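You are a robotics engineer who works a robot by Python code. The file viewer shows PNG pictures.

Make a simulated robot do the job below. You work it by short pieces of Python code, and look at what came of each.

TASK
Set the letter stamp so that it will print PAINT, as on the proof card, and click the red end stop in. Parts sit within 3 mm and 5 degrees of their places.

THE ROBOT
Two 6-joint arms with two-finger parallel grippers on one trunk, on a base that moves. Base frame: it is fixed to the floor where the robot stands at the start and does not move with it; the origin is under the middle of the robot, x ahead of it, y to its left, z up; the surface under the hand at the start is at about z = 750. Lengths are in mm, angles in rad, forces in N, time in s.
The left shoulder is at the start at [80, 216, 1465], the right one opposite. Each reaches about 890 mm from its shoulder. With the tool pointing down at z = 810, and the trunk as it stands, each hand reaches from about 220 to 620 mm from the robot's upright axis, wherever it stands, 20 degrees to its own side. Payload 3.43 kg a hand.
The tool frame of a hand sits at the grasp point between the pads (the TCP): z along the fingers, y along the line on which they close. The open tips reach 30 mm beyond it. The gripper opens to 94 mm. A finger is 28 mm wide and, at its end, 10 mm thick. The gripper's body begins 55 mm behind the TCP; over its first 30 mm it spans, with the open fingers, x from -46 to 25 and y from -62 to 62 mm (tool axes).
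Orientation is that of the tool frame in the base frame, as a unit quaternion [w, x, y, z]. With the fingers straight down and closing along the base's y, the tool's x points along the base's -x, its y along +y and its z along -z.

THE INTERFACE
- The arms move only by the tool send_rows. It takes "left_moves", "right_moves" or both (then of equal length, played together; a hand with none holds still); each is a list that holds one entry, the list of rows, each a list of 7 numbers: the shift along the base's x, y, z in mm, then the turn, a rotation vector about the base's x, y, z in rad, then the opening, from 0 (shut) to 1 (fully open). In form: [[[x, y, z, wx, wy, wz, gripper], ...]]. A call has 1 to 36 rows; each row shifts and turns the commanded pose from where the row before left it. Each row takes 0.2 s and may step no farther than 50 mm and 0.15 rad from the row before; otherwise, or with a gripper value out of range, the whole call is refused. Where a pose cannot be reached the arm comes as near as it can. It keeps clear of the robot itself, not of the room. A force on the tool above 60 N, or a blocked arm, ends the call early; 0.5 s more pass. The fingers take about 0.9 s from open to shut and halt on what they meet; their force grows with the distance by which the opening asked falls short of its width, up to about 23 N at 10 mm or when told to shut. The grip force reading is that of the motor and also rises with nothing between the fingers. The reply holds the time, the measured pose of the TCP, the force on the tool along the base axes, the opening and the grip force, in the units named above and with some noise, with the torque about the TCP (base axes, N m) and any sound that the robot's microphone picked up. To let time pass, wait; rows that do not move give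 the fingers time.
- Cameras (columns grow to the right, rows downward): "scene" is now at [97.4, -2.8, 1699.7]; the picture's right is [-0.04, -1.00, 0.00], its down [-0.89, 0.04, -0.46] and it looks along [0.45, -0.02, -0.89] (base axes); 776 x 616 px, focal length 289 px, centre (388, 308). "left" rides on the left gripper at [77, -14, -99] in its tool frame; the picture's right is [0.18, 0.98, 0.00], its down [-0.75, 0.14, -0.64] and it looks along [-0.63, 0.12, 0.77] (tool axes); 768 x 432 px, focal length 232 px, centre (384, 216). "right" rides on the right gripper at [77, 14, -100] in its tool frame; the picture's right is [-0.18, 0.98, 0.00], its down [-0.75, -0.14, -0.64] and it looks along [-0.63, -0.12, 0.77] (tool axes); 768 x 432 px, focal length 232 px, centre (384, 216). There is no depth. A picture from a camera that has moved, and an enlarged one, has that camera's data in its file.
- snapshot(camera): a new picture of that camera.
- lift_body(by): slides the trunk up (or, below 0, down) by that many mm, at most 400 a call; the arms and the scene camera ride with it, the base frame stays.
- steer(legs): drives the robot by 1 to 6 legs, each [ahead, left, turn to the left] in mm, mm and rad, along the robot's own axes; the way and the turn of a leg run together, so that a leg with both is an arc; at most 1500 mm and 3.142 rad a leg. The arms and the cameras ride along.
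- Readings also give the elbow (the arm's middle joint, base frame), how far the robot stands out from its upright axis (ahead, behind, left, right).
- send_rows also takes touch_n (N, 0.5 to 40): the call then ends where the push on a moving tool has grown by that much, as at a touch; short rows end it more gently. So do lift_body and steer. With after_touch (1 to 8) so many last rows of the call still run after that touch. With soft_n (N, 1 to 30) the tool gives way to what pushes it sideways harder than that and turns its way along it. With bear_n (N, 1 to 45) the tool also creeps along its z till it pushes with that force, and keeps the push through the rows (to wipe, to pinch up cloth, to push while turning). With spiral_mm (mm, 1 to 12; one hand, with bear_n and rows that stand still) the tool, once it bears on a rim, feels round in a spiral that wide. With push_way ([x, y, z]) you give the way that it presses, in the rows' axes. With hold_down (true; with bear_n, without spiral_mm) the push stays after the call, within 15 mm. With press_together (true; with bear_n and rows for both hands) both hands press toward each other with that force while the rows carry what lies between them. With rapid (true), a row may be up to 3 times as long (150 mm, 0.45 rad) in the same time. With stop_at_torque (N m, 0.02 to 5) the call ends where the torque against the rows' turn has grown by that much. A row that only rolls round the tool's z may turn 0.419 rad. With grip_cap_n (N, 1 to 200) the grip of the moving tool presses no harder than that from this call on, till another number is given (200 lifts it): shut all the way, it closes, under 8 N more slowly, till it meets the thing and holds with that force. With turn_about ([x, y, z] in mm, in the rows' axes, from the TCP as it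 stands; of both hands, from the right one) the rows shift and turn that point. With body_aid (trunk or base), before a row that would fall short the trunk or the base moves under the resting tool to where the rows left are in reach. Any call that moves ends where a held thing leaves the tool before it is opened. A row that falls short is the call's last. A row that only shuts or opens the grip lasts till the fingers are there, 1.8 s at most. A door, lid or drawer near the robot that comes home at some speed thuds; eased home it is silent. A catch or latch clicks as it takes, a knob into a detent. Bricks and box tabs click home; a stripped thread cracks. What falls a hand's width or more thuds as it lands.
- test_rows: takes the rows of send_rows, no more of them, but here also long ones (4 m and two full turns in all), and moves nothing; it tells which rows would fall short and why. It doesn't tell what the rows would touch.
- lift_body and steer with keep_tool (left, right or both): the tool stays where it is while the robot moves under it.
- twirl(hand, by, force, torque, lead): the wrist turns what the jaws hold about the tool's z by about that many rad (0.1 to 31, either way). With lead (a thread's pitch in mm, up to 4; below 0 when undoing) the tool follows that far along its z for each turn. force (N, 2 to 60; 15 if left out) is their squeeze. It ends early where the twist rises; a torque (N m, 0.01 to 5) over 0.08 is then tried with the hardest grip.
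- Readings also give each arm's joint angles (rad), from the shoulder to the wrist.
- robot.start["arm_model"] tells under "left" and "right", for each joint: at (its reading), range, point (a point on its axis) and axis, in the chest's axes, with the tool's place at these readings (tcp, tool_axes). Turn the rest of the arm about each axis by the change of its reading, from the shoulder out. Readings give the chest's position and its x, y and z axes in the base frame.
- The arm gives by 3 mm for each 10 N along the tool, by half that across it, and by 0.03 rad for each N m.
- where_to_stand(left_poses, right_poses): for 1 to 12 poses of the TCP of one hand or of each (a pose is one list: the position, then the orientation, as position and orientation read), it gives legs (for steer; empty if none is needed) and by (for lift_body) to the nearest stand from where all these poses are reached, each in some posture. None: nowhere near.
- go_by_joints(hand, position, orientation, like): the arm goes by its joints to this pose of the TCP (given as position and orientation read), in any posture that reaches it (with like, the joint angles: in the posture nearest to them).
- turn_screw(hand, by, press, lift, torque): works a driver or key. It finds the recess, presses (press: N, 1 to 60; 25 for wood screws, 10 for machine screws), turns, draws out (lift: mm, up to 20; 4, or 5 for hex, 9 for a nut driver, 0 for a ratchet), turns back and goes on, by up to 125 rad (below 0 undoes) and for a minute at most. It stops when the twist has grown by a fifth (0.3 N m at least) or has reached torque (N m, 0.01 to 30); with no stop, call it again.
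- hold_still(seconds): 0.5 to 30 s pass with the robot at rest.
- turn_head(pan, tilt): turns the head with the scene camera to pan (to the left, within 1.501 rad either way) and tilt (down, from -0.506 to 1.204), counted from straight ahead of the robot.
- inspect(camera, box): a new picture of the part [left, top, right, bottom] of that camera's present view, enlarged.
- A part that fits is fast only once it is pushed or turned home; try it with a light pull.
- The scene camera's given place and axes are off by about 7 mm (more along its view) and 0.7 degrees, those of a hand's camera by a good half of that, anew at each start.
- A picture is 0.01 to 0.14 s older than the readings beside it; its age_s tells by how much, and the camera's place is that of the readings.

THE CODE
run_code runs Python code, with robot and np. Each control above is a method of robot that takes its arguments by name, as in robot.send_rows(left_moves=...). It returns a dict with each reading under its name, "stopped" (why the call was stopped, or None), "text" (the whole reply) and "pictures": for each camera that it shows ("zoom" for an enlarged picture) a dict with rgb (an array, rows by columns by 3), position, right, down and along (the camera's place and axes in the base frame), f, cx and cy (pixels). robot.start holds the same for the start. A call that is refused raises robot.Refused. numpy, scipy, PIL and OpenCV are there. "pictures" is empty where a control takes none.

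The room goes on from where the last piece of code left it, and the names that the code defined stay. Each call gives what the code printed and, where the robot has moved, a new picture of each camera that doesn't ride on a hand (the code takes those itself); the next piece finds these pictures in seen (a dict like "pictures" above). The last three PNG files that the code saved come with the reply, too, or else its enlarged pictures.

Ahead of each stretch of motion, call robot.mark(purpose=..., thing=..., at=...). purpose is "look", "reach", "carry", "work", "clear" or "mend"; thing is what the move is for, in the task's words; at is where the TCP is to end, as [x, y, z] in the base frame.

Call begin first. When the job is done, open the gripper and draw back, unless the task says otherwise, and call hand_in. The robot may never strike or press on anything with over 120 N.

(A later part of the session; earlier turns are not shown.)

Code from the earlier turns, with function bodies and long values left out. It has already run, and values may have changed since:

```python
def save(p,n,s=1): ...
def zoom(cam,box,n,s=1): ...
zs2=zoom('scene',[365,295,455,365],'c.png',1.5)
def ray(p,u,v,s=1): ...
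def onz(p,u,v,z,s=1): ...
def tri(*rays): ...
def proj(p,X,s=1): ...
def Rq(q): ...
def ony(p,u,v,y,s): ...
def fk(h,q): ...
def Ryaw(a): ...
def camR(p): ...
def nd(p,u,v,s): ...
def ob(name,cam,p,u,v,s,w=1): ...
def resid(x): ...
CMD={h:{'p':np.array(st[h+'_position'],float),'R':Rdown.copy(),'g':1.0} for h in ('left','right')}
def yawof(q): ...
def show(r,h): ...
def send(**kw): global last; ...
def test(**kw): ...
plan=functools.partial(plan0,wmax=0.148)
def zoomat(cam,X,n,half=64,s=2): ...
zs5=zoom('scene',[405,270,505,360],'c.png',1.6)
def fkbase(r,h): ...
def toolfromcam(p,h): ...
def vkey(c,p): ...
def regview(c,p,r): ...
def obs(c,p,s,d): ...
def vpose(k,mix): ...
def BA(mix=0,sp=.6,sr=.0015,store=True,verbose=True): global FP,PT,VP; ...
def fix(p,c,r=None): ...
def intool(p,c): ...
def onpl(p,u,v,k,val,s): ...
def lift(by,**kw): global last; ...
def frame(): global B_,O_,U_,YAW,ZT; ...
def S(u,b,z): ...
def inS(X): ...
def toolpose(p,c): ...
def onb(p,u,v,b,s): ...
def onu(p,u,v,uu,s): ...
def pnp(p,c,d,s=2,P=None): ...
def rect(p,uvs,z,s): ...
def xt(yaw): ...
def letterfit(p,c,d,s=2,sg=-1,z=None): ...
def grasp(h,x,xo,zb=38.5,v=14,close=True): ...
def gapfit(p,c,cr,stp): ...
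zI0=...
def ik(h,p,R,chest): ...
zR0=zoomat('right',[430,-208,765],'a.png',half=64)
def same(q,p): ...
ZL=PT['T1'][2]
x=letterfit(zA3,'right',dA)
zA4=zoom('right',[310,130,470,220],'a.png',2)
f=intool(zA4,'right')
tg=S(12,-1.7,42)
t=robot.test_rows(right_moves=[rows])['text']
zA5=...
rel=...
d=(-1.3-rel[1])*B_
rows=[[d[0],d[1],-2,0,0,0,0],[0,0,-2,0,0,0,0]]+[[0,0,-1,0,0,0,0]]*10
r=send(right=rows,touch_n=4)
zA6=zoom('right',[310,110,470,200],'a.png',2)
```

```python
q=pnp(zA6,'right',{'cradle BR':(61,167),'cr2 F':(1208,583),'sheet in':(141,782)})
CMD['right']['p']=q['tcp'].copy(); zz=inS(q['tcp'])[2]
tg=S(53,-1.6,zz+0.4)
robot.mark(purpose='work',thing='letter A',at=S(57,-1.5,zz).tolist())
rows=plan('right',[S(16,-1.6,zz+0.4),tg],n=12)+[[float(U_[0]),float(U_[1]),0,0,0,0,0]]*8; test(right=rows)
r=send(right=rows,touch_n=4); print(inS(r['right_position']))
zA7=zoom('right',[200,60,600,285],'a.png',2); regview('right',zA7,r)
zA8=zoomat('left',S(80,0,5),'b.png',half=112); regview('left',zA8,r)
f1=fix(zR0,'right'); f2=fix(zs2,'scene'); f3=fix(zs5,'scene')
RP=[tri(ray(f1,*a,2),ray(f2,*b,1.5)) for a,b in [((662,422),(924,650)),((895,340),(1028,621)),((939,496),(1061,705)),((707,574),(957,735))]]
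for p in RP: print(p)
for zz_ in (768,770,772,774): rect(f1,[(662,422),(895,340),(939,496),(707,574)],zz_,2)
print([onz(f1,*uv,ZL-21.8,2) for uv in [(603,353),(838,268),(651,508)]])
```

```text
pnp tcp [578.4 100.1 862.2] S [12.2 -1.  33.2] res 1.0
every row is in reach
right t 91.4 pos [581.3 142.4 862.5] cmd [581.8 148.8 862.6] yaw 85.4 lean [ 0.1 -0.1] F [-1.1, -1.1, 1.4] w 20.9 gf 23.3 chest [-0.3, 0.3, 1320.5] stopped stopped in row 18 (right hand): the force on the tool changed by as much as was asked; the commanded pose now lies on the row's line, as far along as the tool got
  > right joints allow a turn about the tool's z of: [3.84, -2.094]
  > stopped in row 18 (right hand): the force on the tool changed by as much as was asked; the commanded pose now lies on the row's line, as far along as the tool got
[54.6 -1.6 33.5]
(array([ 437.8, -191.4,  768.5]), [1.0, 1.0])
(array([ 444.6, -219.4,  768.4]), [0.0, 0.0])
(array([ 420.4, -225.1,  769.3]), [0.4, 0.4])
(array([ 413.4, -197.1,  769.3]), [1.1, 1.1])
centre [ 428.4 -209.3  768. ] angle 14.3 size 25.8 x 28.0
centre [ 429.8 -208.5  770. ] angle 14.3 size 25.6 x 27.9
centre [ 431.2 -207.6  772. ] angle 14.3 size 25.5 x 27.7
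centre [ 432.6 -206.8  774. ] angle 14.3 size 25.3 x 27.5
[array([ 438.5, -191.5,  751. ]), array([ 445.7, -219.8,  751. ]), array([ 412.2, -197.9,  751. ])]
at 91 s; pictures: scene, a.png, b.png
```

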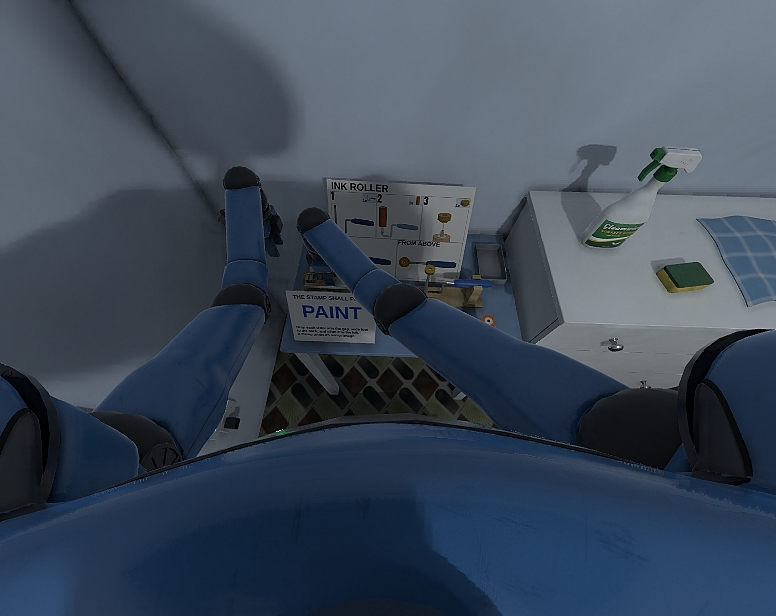

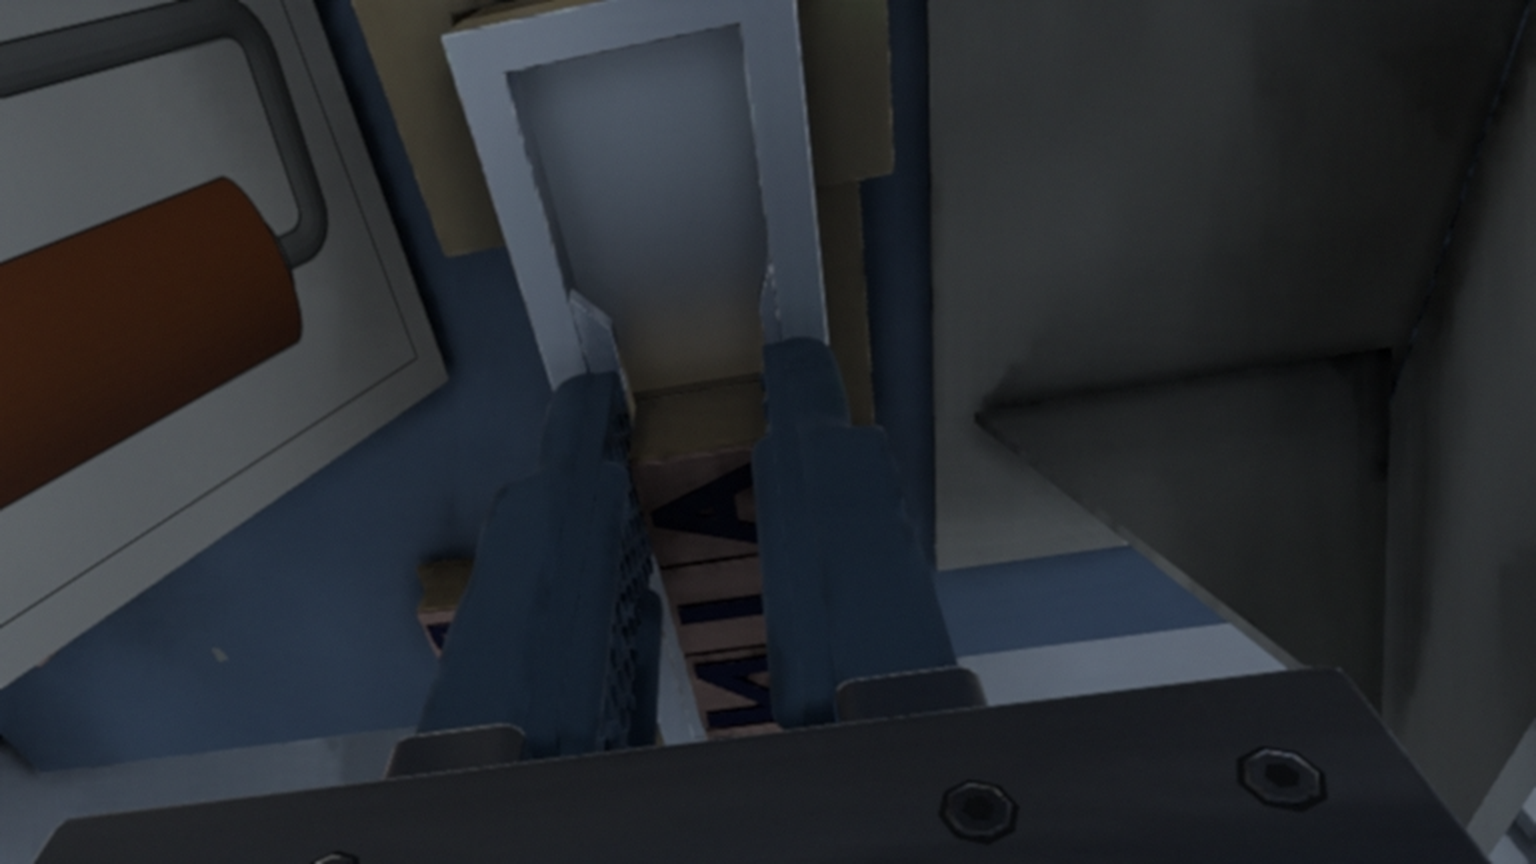

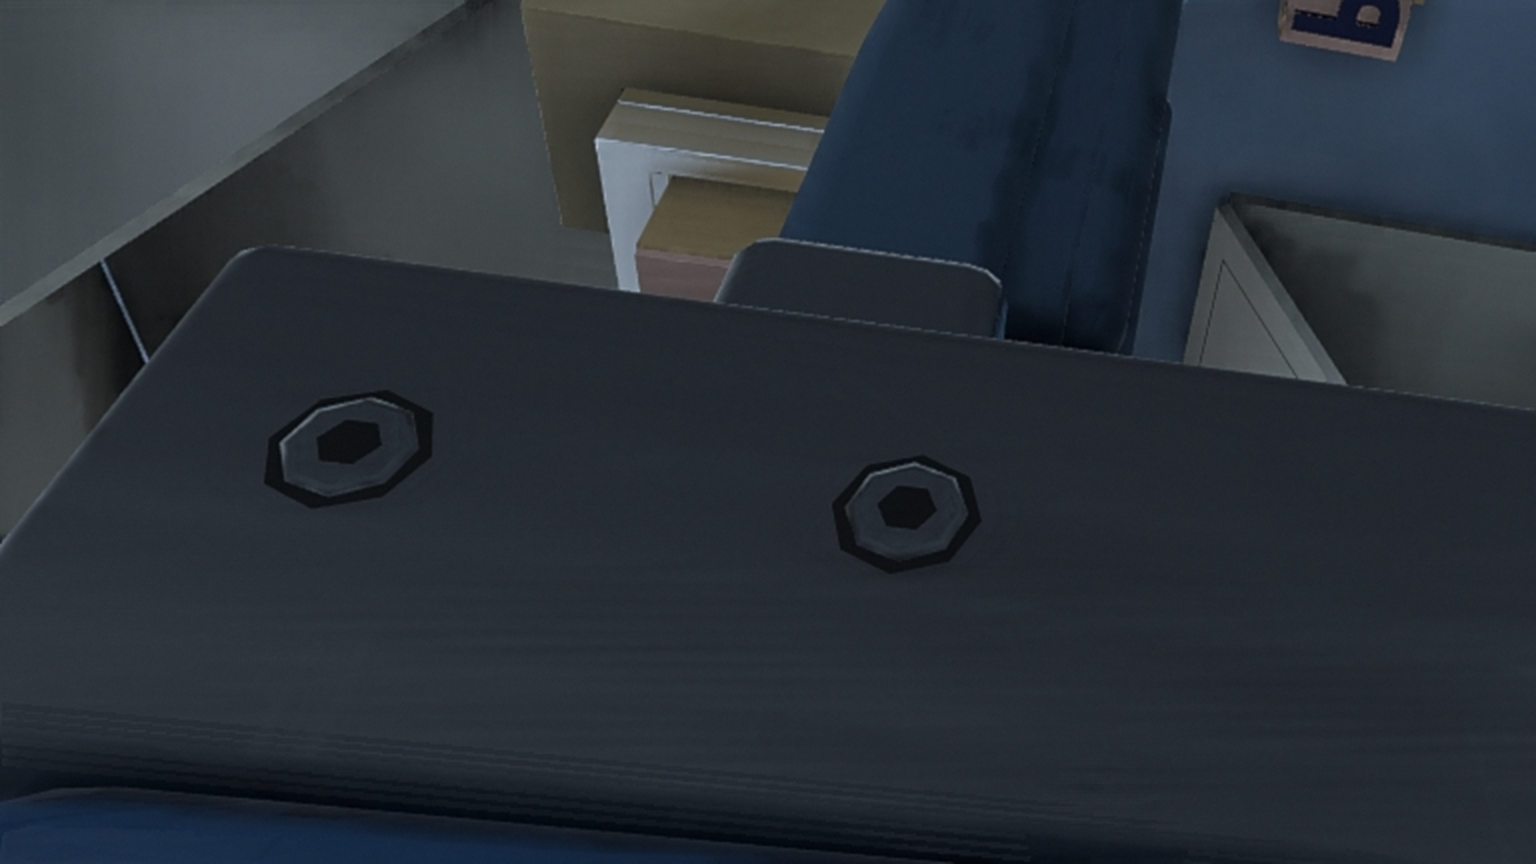

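```python
CMD['right']['p']=np.array([581.3,143,862.5]); CMD['left']['p']=np.array([669.8,304.8,904.8]); CMD['right']['g']=0.46
cP,aP=rect(fix(zI0,'left'),[(865,306),(714,233),(782,6),(940,89)],ZL,2)
yP=aP-90; g=cP-5.2*xt(yP)
rr=plan('right',[[581.3,143,915],[572,-25,915]],yaw=55,n=14,rnd=22,tw=(0.3,1))
rl=[[0,0,0,0,0,0,0.38]]*6+plan('left',[[g[0],g[1],885],[g[0],g[1],850]],yaw=yP,n=8,rnd=30)
t=robot.test_rows(right_moves=[rr],left_moves=[rl])['text']; print(t)
if 'every row' in t:
    robot.mark(purpose='clear',thing='letter A',at=[572,-25,915])
    r=send(right=[[0,0,0,0,0,0,0.46]])
    robot.mark(purpose='reach',thing='letter P',at=[float(g[0]),float(g[1]),791])
    r=send(right=rr,left=rl)
    zP1=zoomat('left',cP,'a.png',half=64); regview('left',zP1,r)
    zoomat('scene',S(65,0,5),'b.png',half=40,s=1.3)
```

```text
centre [673.2 220.  772.8] angle -6.3 size 21.0 x 18.7
every row is in reach
right t 92.4 pos [582.  143.9 863.2] cmd [581.3 143.  862.5] yaw 85.5 lean [0.  0.2] F [-0.1, 0.6, 0.4] w 42.7 gf 0.1 chest [-0.2, 0.5, 1320.4] stopped None
  > right joints allow a turn about the tool's z of: [3.84, -2.094]
left t 95.7 pos [674.1 215.7 852.3] cmd [672.6 214.9 850. ] yaw -96.5 lean [-0.2  0. ] F [-0.4, -0.4, -0.1] w 36.3 gf 0.1 chest [-0.1, 0.4, 1320.4] stopped None
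  > left joints allow a turn about the tool's z of: [1.222, -4.538]
  > right joints allow a turn about the tool's z of: [3.491, -2.269]
right t 95.7 pos [572.3 -25.  916.5] cmd [572. -25. 915.] yaw 54.9 lean [0.2 0.2] F [-0.9, 0.8, -0.1] w 42.7 gf 0.0 chest [-0.1, 0.4, 1320.4] stopped None
  > left joints allow a turn about the tool's z of: [1.222, -4.538]
  > right joints allow a turn about the tool's z of: [3.491, -2.269]
at 96 s; pictures: scene, a.png, b.png
```

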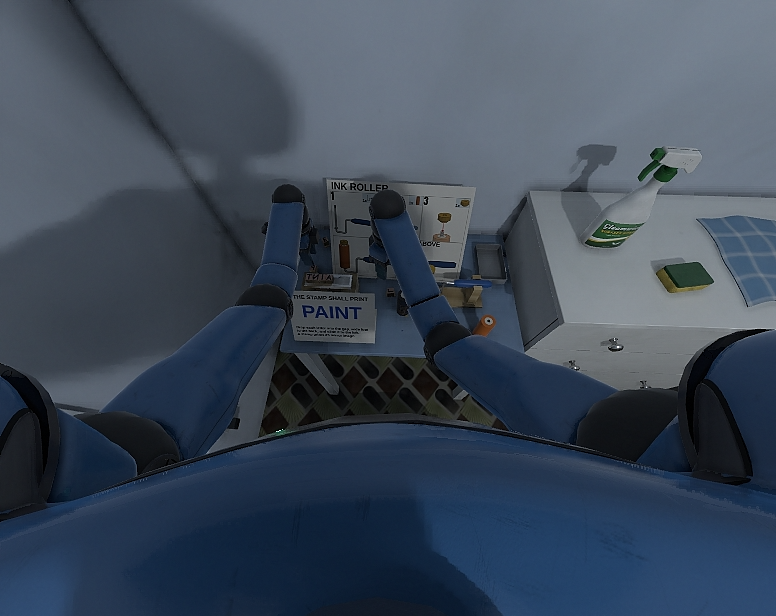

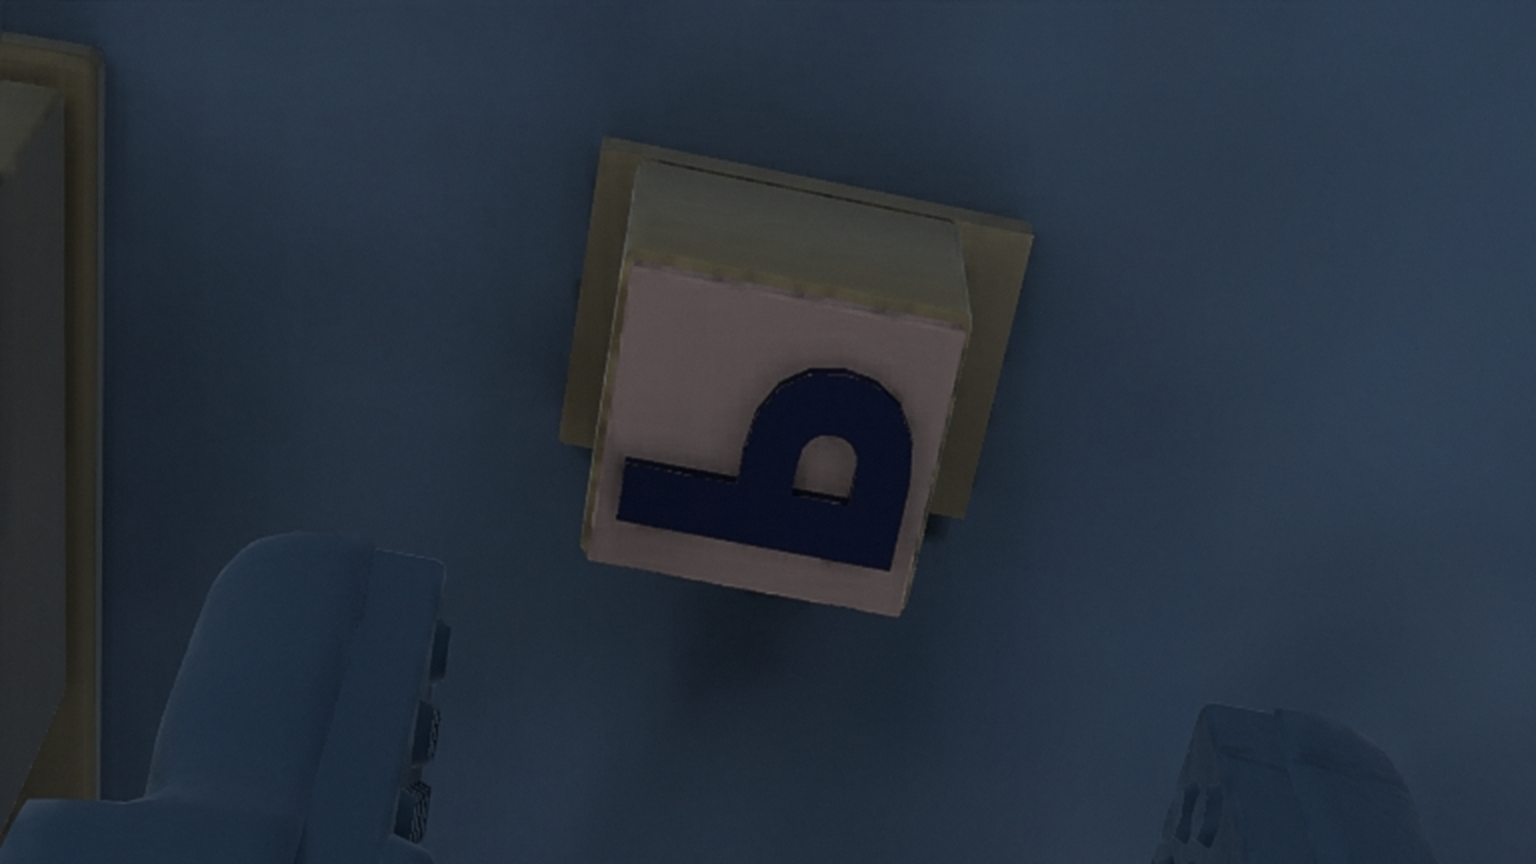

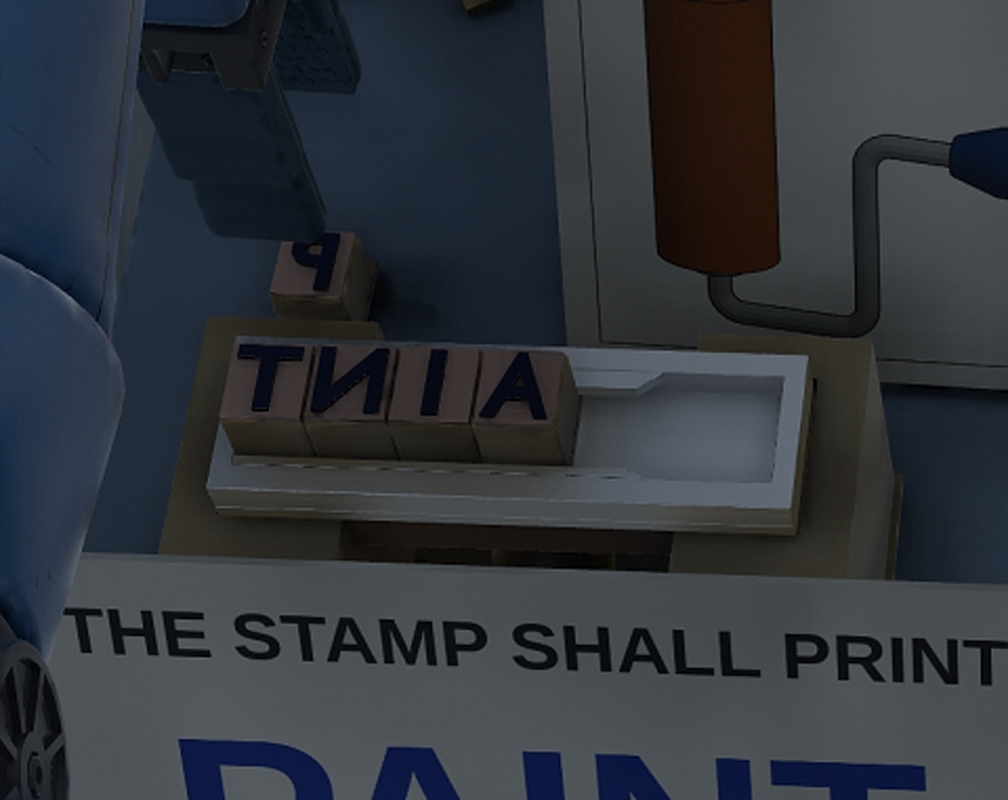

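```python
dP={'rwa':(899,617),'rwc':(964,331),'rnc':(634,266),'rna':(588,560),'fwc':(1034,235),'fwa':(965,519),'fna':(559,441),'fnc':(602,149)}
x=letterfit(zP1,'left',dP,sg=1); x=letterfit(zP1,'left',dP,sg=1,z=x[2]+1)
assert abs(x[0]-5)<3 and abs(x[1])<3 and abs(x[2]-100)<3
r=grasp('left',x,5.2,zb=39.2)
zP2=zoom('left',[300,130,460,220],'a.png',2); regview('left',zP2,last)
```

```text
letter in tool [ 4.9 -1.1 98. ] turn -0.2 res 1.6
letter in tool [ 4.6 -1.  98.9] turn -0.2 res 1.5
left t 98.0 pos [672.9 215.5 791.7] cmd [671.5 214.4 790.3] yaw -96.0 lean [-0.2 -0.1] F [-0.1, -0.6, -1.1] w 20.9 gf 22.6 chest [-0.1, 0.5, 1320.4] stopped None
  > left joints allow a turn about the tool's z of: [1.222, -4.538]
at 98 s; pictures: scene, a.png
```

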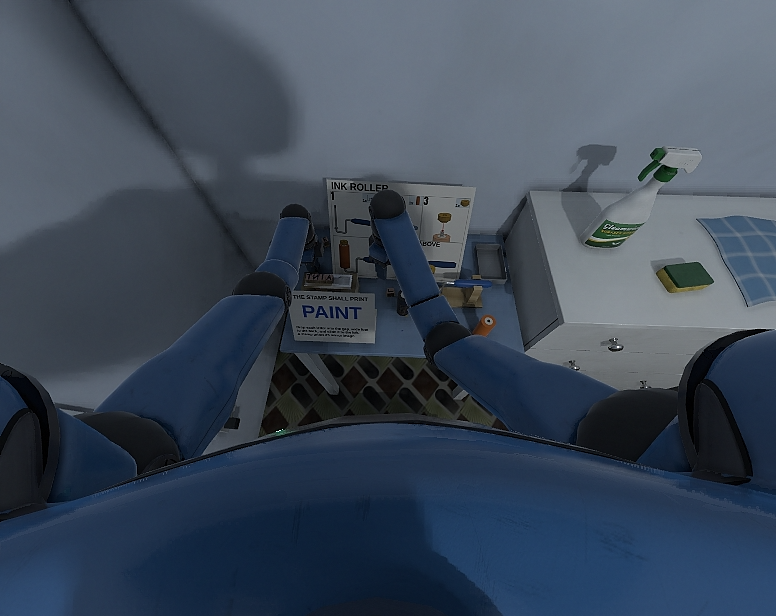

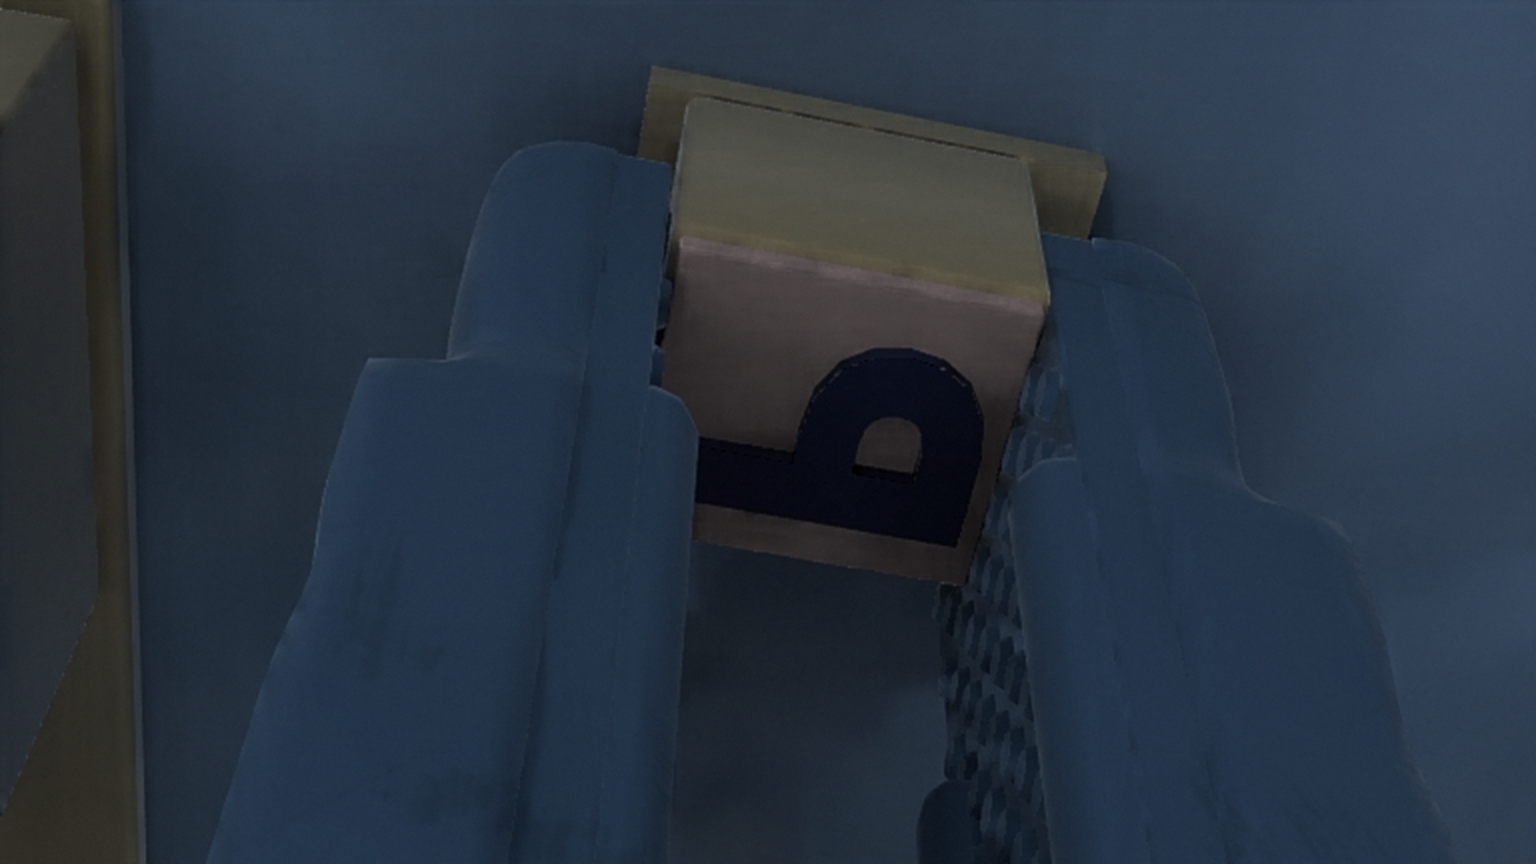

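```python
xP=letterfit(zP2,'left',{'rwa':(965,584),'rwc':(1041,314),'rnc':(681,251),'fwc':(1107,173),'fnc':(649,82),'bnc':(652,66),'bwc':(1104,156)},sg=1)
tg=S(15.5-xP[0],-1.3,43.5)
robot.mark(purpose='carry',thing='letter P',at=S(15.5-xP[0],-1.3,35).tolist())
r=lift(60)
CMD['left']['p']=(np.array(r['left_position'])+[672.2,215,851])/2; CMD['right']['p']=(np.array(r['right_position'])+[572.1,-25,975.8])/2
cR=np.array([429.2,-208.7,769]); yR=14.2
rl=plan('left',[[672,215,912],tg+[4,0,35],tg],yaw=-94.6,rnd=32,n=17)
rr=plan('right',[[490,-85,926],[cR[0],cR[1],908],[cR[0],cR[1],845]],yaw=yR,rnd=35,n=17,tw=(0,.8))
t=robot.test_rows(right_moves=[rr],left_moves=[rl])['text']; print(t)
if 'every row' in t:
    r=send(right=rr,left=rl)
    zP3=zoom('left',[268,84,492,210],'a.png',2); regview('left',zP3,r)
    zP4=zoom('left',[160,20,608,272],'b.png',2)
    zR1=zoomat('right',cR,'c.png',half=64); regview('right',zR1,r)
```

```text
letter in tool [ 6.1 -0.2 38.3] turn 0.2 res 3.2
left t 99.3 pos [673.1 213.4 850.7] cmd [671.5 214.4 850.3] yaw -96.0 lean [-0.2  0. ] F [0.9, 0.0, -0.3] w 21.0 gf 23.6 chest [1.0, 0.5, 1380.2] stopped None
right t 99.3 pos [572.7 -23.2 975.1] cmd [572. -25. 975.] yaw 55.2 lean [0.2 0.1] F [0.2, -0.6, 1.1] w 42.7 gf 0.0 chest [1.0, 0.5, 1380.2] stopped None
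every row is in reach
left t 103.1 pos [577.5  97.5 872. ] cmd [578.   97.3 872.5] yaw -94.9 lean [0.  0.2] F [0.5, 0.0, -0.2] w 21.0 gf 22.9 chest [0.9, 0.2, 1380.2] stopped None
  > left joints allow a turn about the tool's z of: [1.571, -4.363]
  > right joints allow a turn about the tool's z of: [3.142, -2.618]
right t 103.1 pos [ 428.9 -210.   844.5] cmd [ 429.2 -208.7  845. ] yaw 14.3 lean [ 0.1 -0.1] F [-0.6, 0.0, 0.4] w 42.7 gf 0.0 chest [0.9, 0.2, 1380.2] stopped None
  > left joints allow a turn about the tool's z of: [1.571, -4.363]
  > right joints allow a turn about the tool's z of: [3.142, -2.618]
at 103 s; pictures: scene, a.png, b.png, c.png
```

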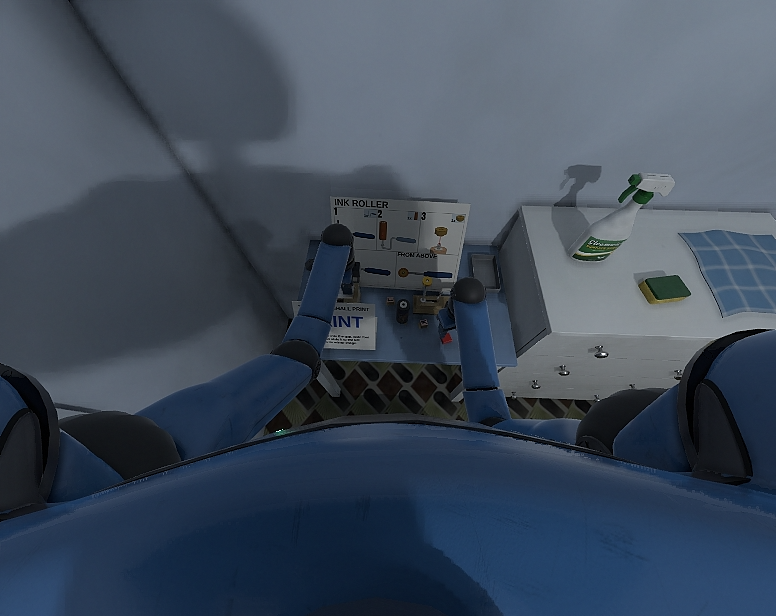

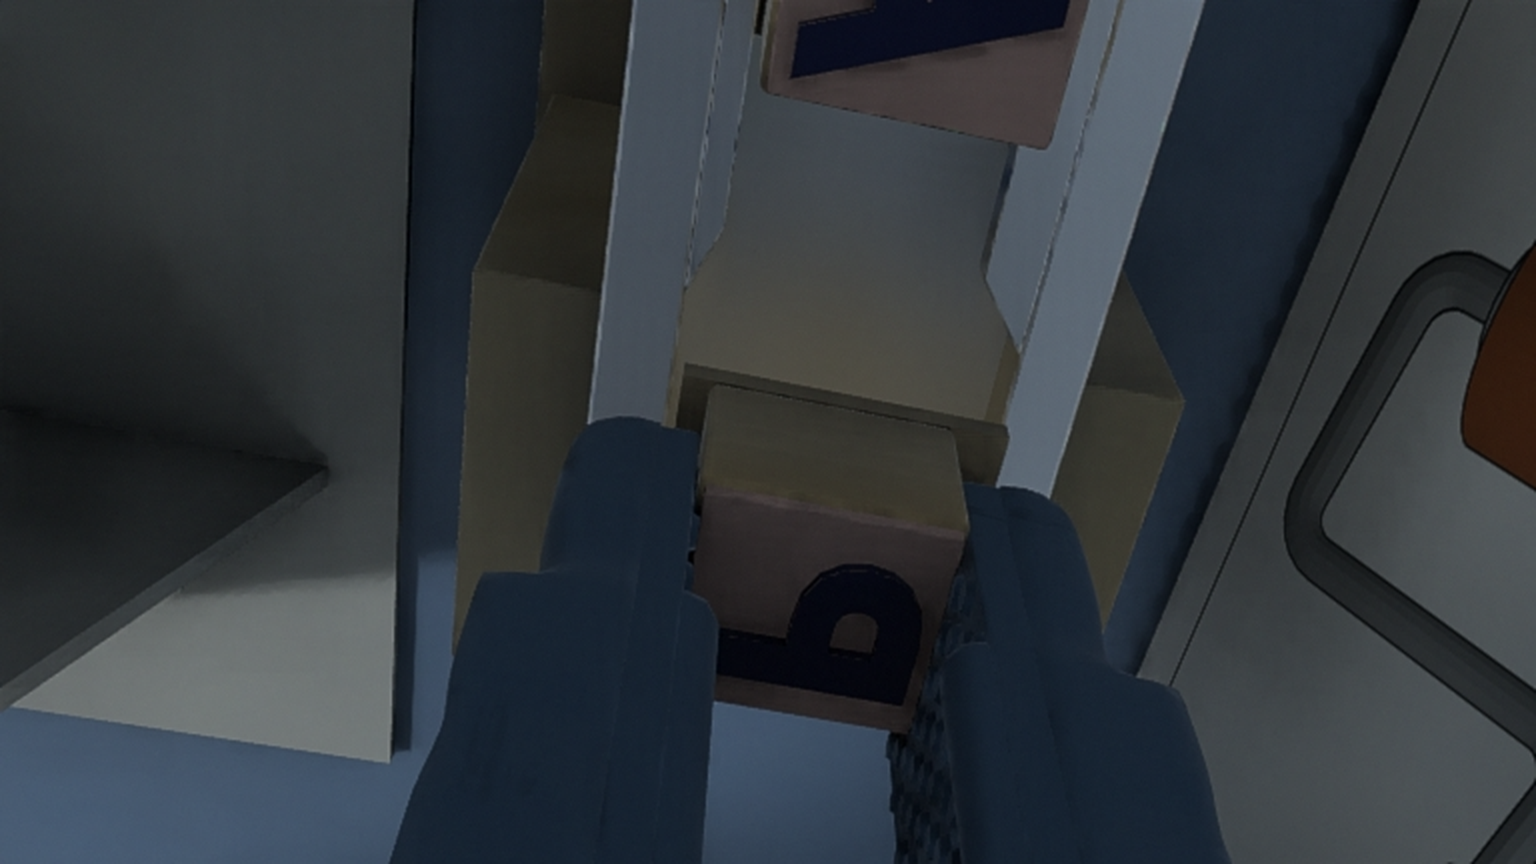

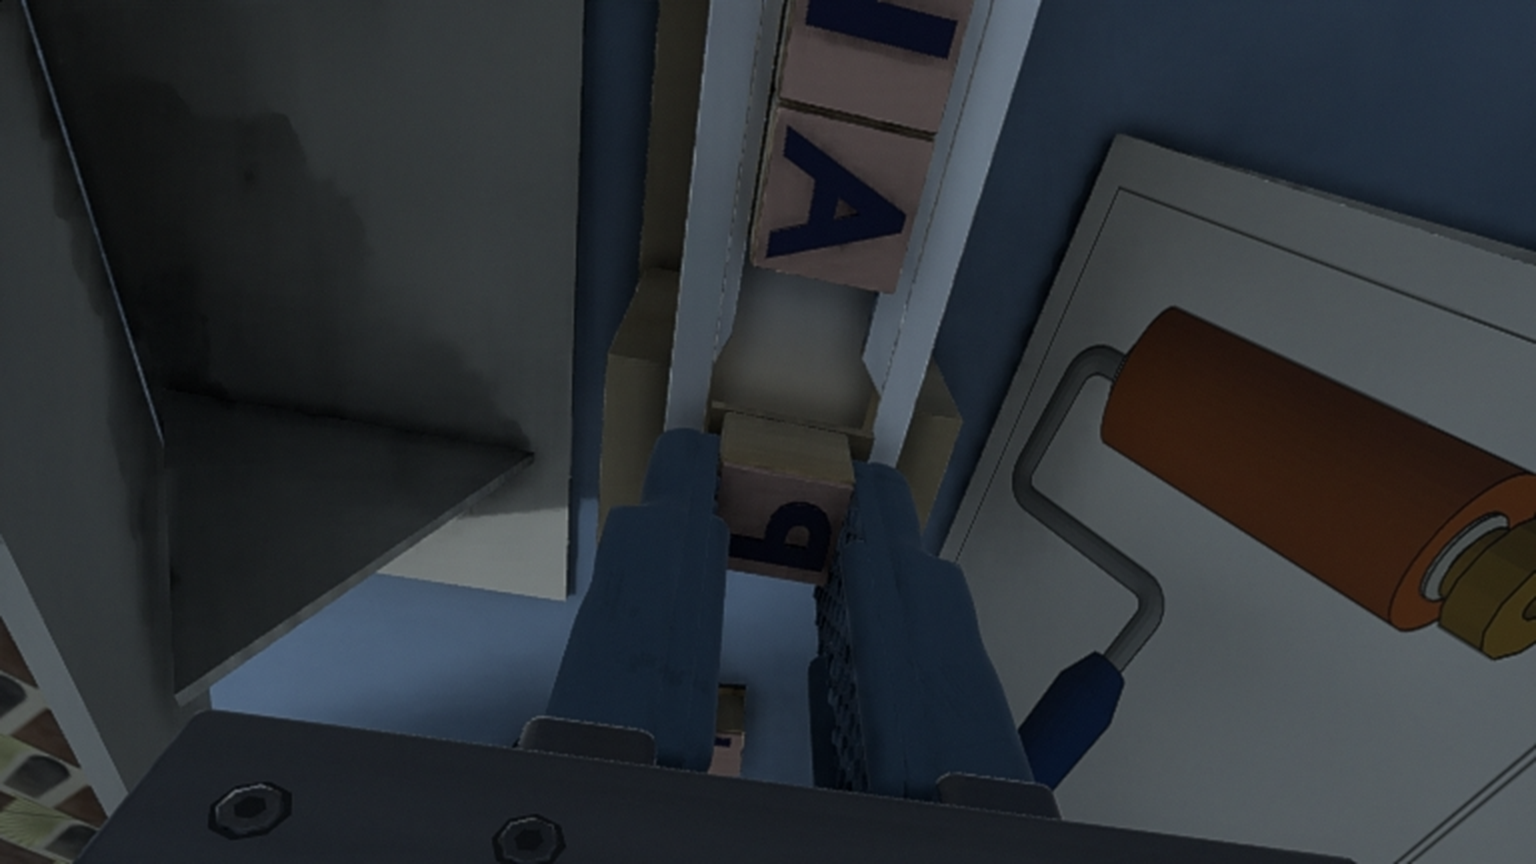

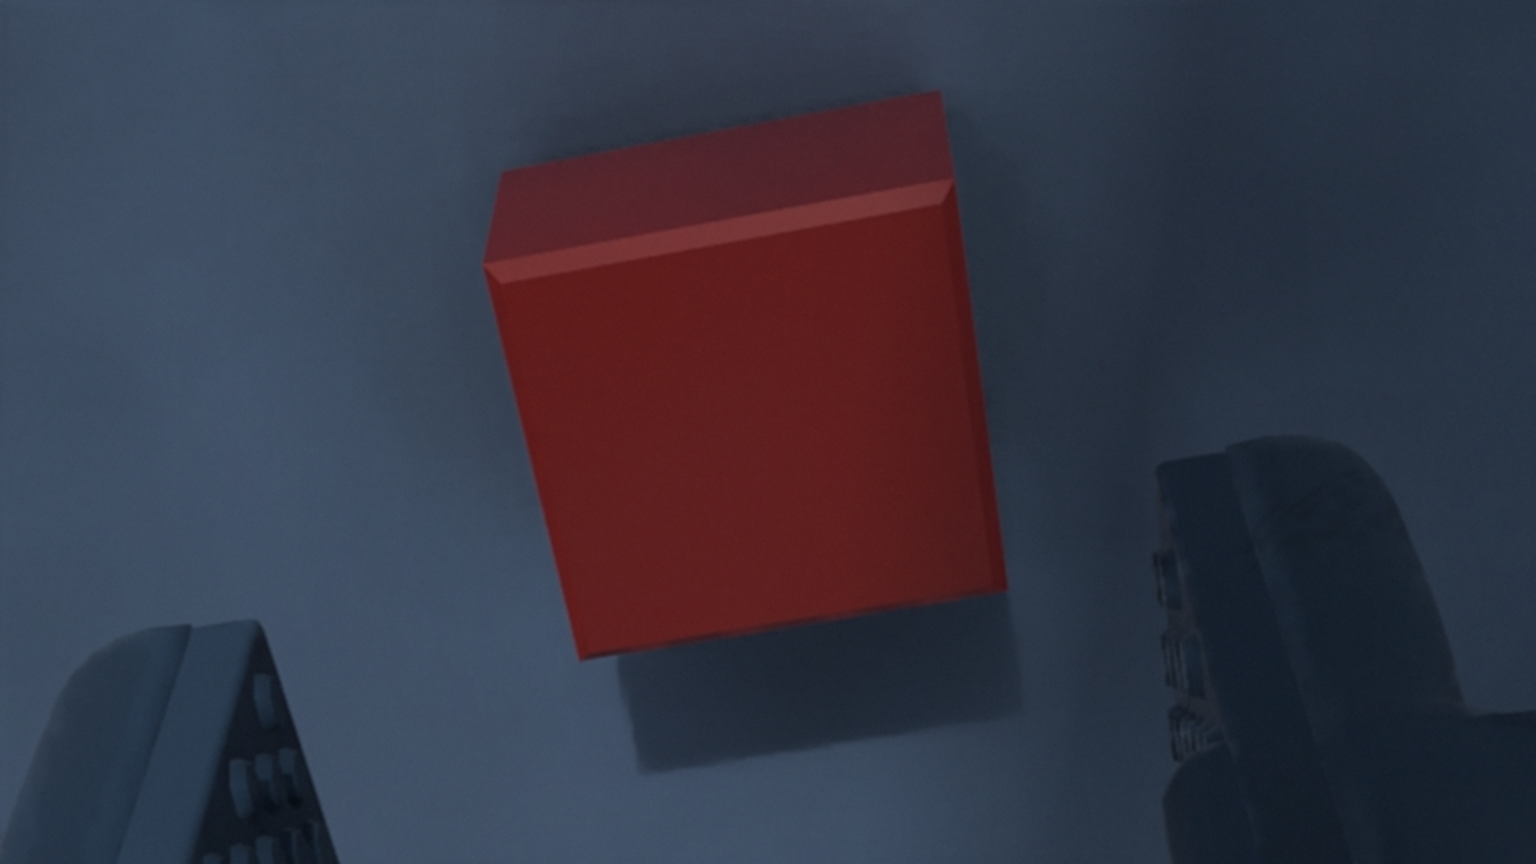

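```python
q=pnp(zP4,'left',{'cr2 F':(608,353),'cr2 B':(962,419),'sheet in':(1120,187),'sheet BL':(1118,134)})
q3=same(q,zP3)
E=np.array([inS(onz(q3,*uv,ZT,2)) for uv in [(686,289),(1019,355),(588,420),(1052,495),(633,0),(1203,0)]]); print(E)
F=np.array([inS(onz(q3,*uv,q['tcp'][2]-39.2,2)) for uv in [(685,363),(1007,426)]]); print(F)
db=E[2:4,1].mean()-F[:,1].mean(); print(db); assert abs(db)<1.5 and F[:,0].max()<28
d=db*B_
rows=[[d[0],d[1],-2,0,0,0,0],[0,0,-2,0,0,0,0]]+[[0,0,-1,0,0,0,0]]*10
r=send(left=rows,touch_n=4); print(inS(r['left_position']))
zP5=zoom('left',[160,20,608,272],'b.png',2); regview('left',zP5,r)
```

```text
pnp tcp [578.2  97.5 873.4] S [ 9.6 -1.1 44.5] res 1.4
[[ 30.2 -15.2   0. ]
 [ 30.   15.1   0. ]
 [ 16.7 -22.4   0. ]
 [ 17.5  22.    0. ]
 [ 51.7 -22.5   0. ]
 [ 60.   21.6   0. ]]
[[ 25.7 -14.4   5.3]
 [ 25.4  14.7   5.3]]
-0.41965895744813153
left t 105.7 pos [577.3  97.2 863.6] cmd [577.5  97.3 858.5] yaw -94.9 lean [0.  0.2] F [-0.6, 0.4, 0.6] w 21.0 gf 22.9 chest [0.7, 0.4, 1380.2] stopped stopped in row 11 (left hand): the force on the tool changed by as much as was asked; the commanded pose now lies on the row's line, as far along as the tool got
  > left joints allow a turn about the tool's z of: [1.571, -4.363]
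  > stopped in row 11 (left hand): the force on the tool changed by as much as was asked; the commanded pose now lies on the row's line, as far along as the tool got
[ 9.2 -1.9 34.6]
at 106 s; pictures: scene, b.png
```

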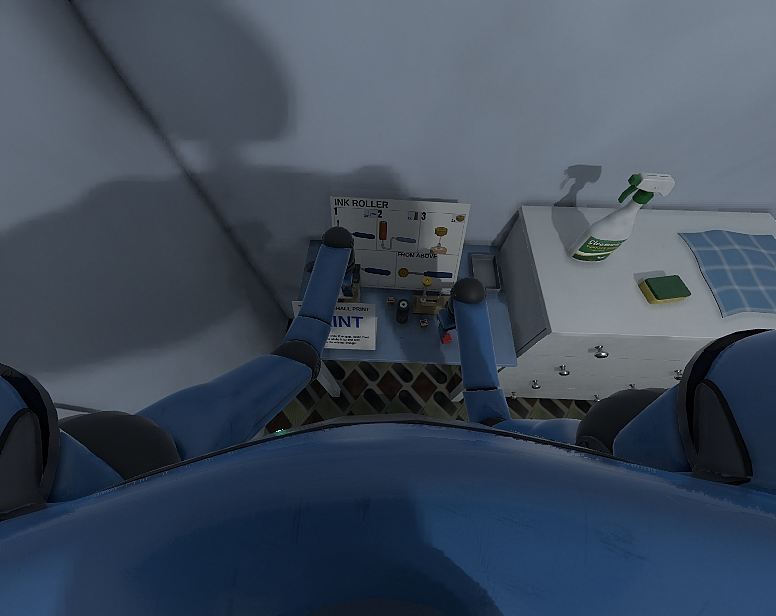

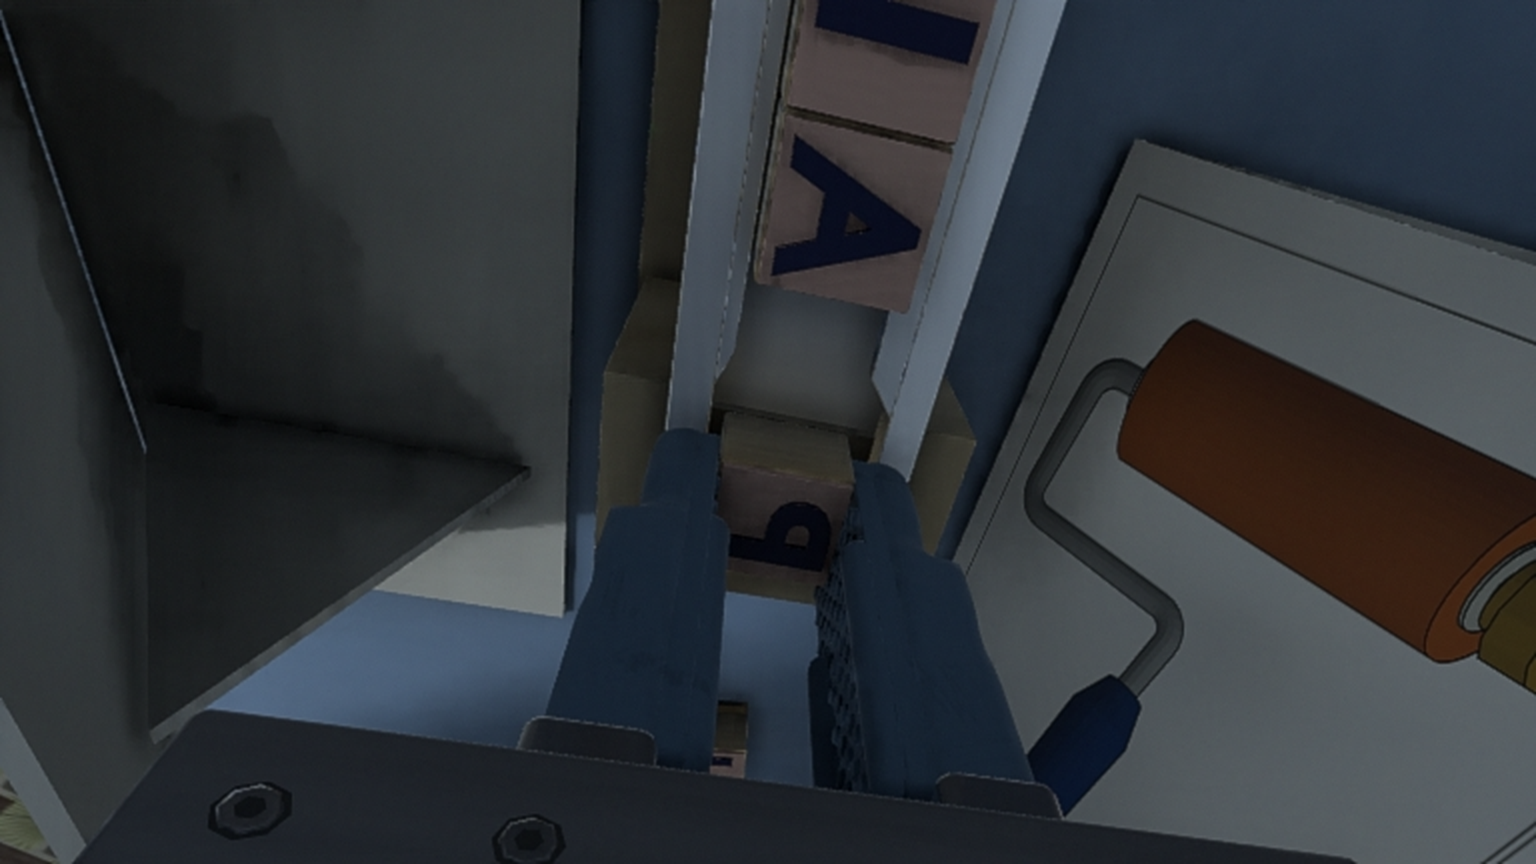

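```python
q=pnp(zP5,'left',{'cr2 F':(605,372),'cr2 B':(977,440),'sheet in':(1139,195),'sheet BL':(1136,139)})
CMD['left']['p']=q['tcp'].copy(); zz=inS(q['tcp'])[2]
tg=S(31,-1.5,zz+0.4)
robot.mark(purpose='work',thing='letter P',at=S(35,-1.5,zz).tolist())
rows=plan('left',[S(14,-1.6,zz+0.4),tg],n=7)+[[float(U_[0]),float(U_[1]),0,0,0,0,0]]*9; test(left=rows)
r=send(left=rows,touch_n=4); print(inS(r['left_position']))
zP6=zoom('left',[160,0,608,252],'a.png',2); regview('left',zP6,r)
f=intool(zR1,'right'); zb=844.7-752
print([onpl(f,*uv,2,zb,2) for uv in [(503,173),(941,91)]])
for h in (15,16,17): print(h,[onpl(f,*uv,2,zb-h,2) for uv in [(484,265),(955,178),(1008,590),(579,661)]])
```

```text
pnp tcp [577.2  97.5 863.8] S [ 9.5 -2.1 34.8] res 1.2
every row is in reach
left t 109.4 pos [580.1 121.8 865. ] cmd [580.2 127.9 864.2] yaw -94.8 lean [-0.1 -0.2] F [-1.0, -1.2, 0.5] w 21.0 gf 23.2 chest [0.7, -0.0, 1380.2] stopped stopped in row 16 (left hand): the force on the tool changed by as much as was asked; the commanded pose now lies on the row's line, as far along as the tool got
  > left joints allow a turn about the tool's z of: [1.396, -4.363]
  > stopped in row 16 (left hand): the force on the tool changed by as much as was asked; the commanded pose now lies on the row's line, as far along as the tool got
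[33.9 -1.1 36. ]
[array([ 13.2, -14.2,  92.7]), array([13.1, 15.2, 92.7])]
15 [array([ 12.6, -14.6,  77.7]), array([12.5, 15.2, 77.7]), array([-15.2,  15. ,  77.7]), array([-15.1, -14.7,  77.7])]
16 [array([ 12.9, -14.4,  76.7]), array([12.9, 15.1, 76.7]), array([-14.7,  15. ,  76.7]), array([-14.6, -14.6,  76.7])]
17 [array([ 13.3, -14.2,  75.7]), array([13.2, 15.1, 75.7]), array([-14.2,  15. ,  75.7]), array([-14.1, -14.4,  75.7])]
at 109 s; pictures: scene, a.png
```

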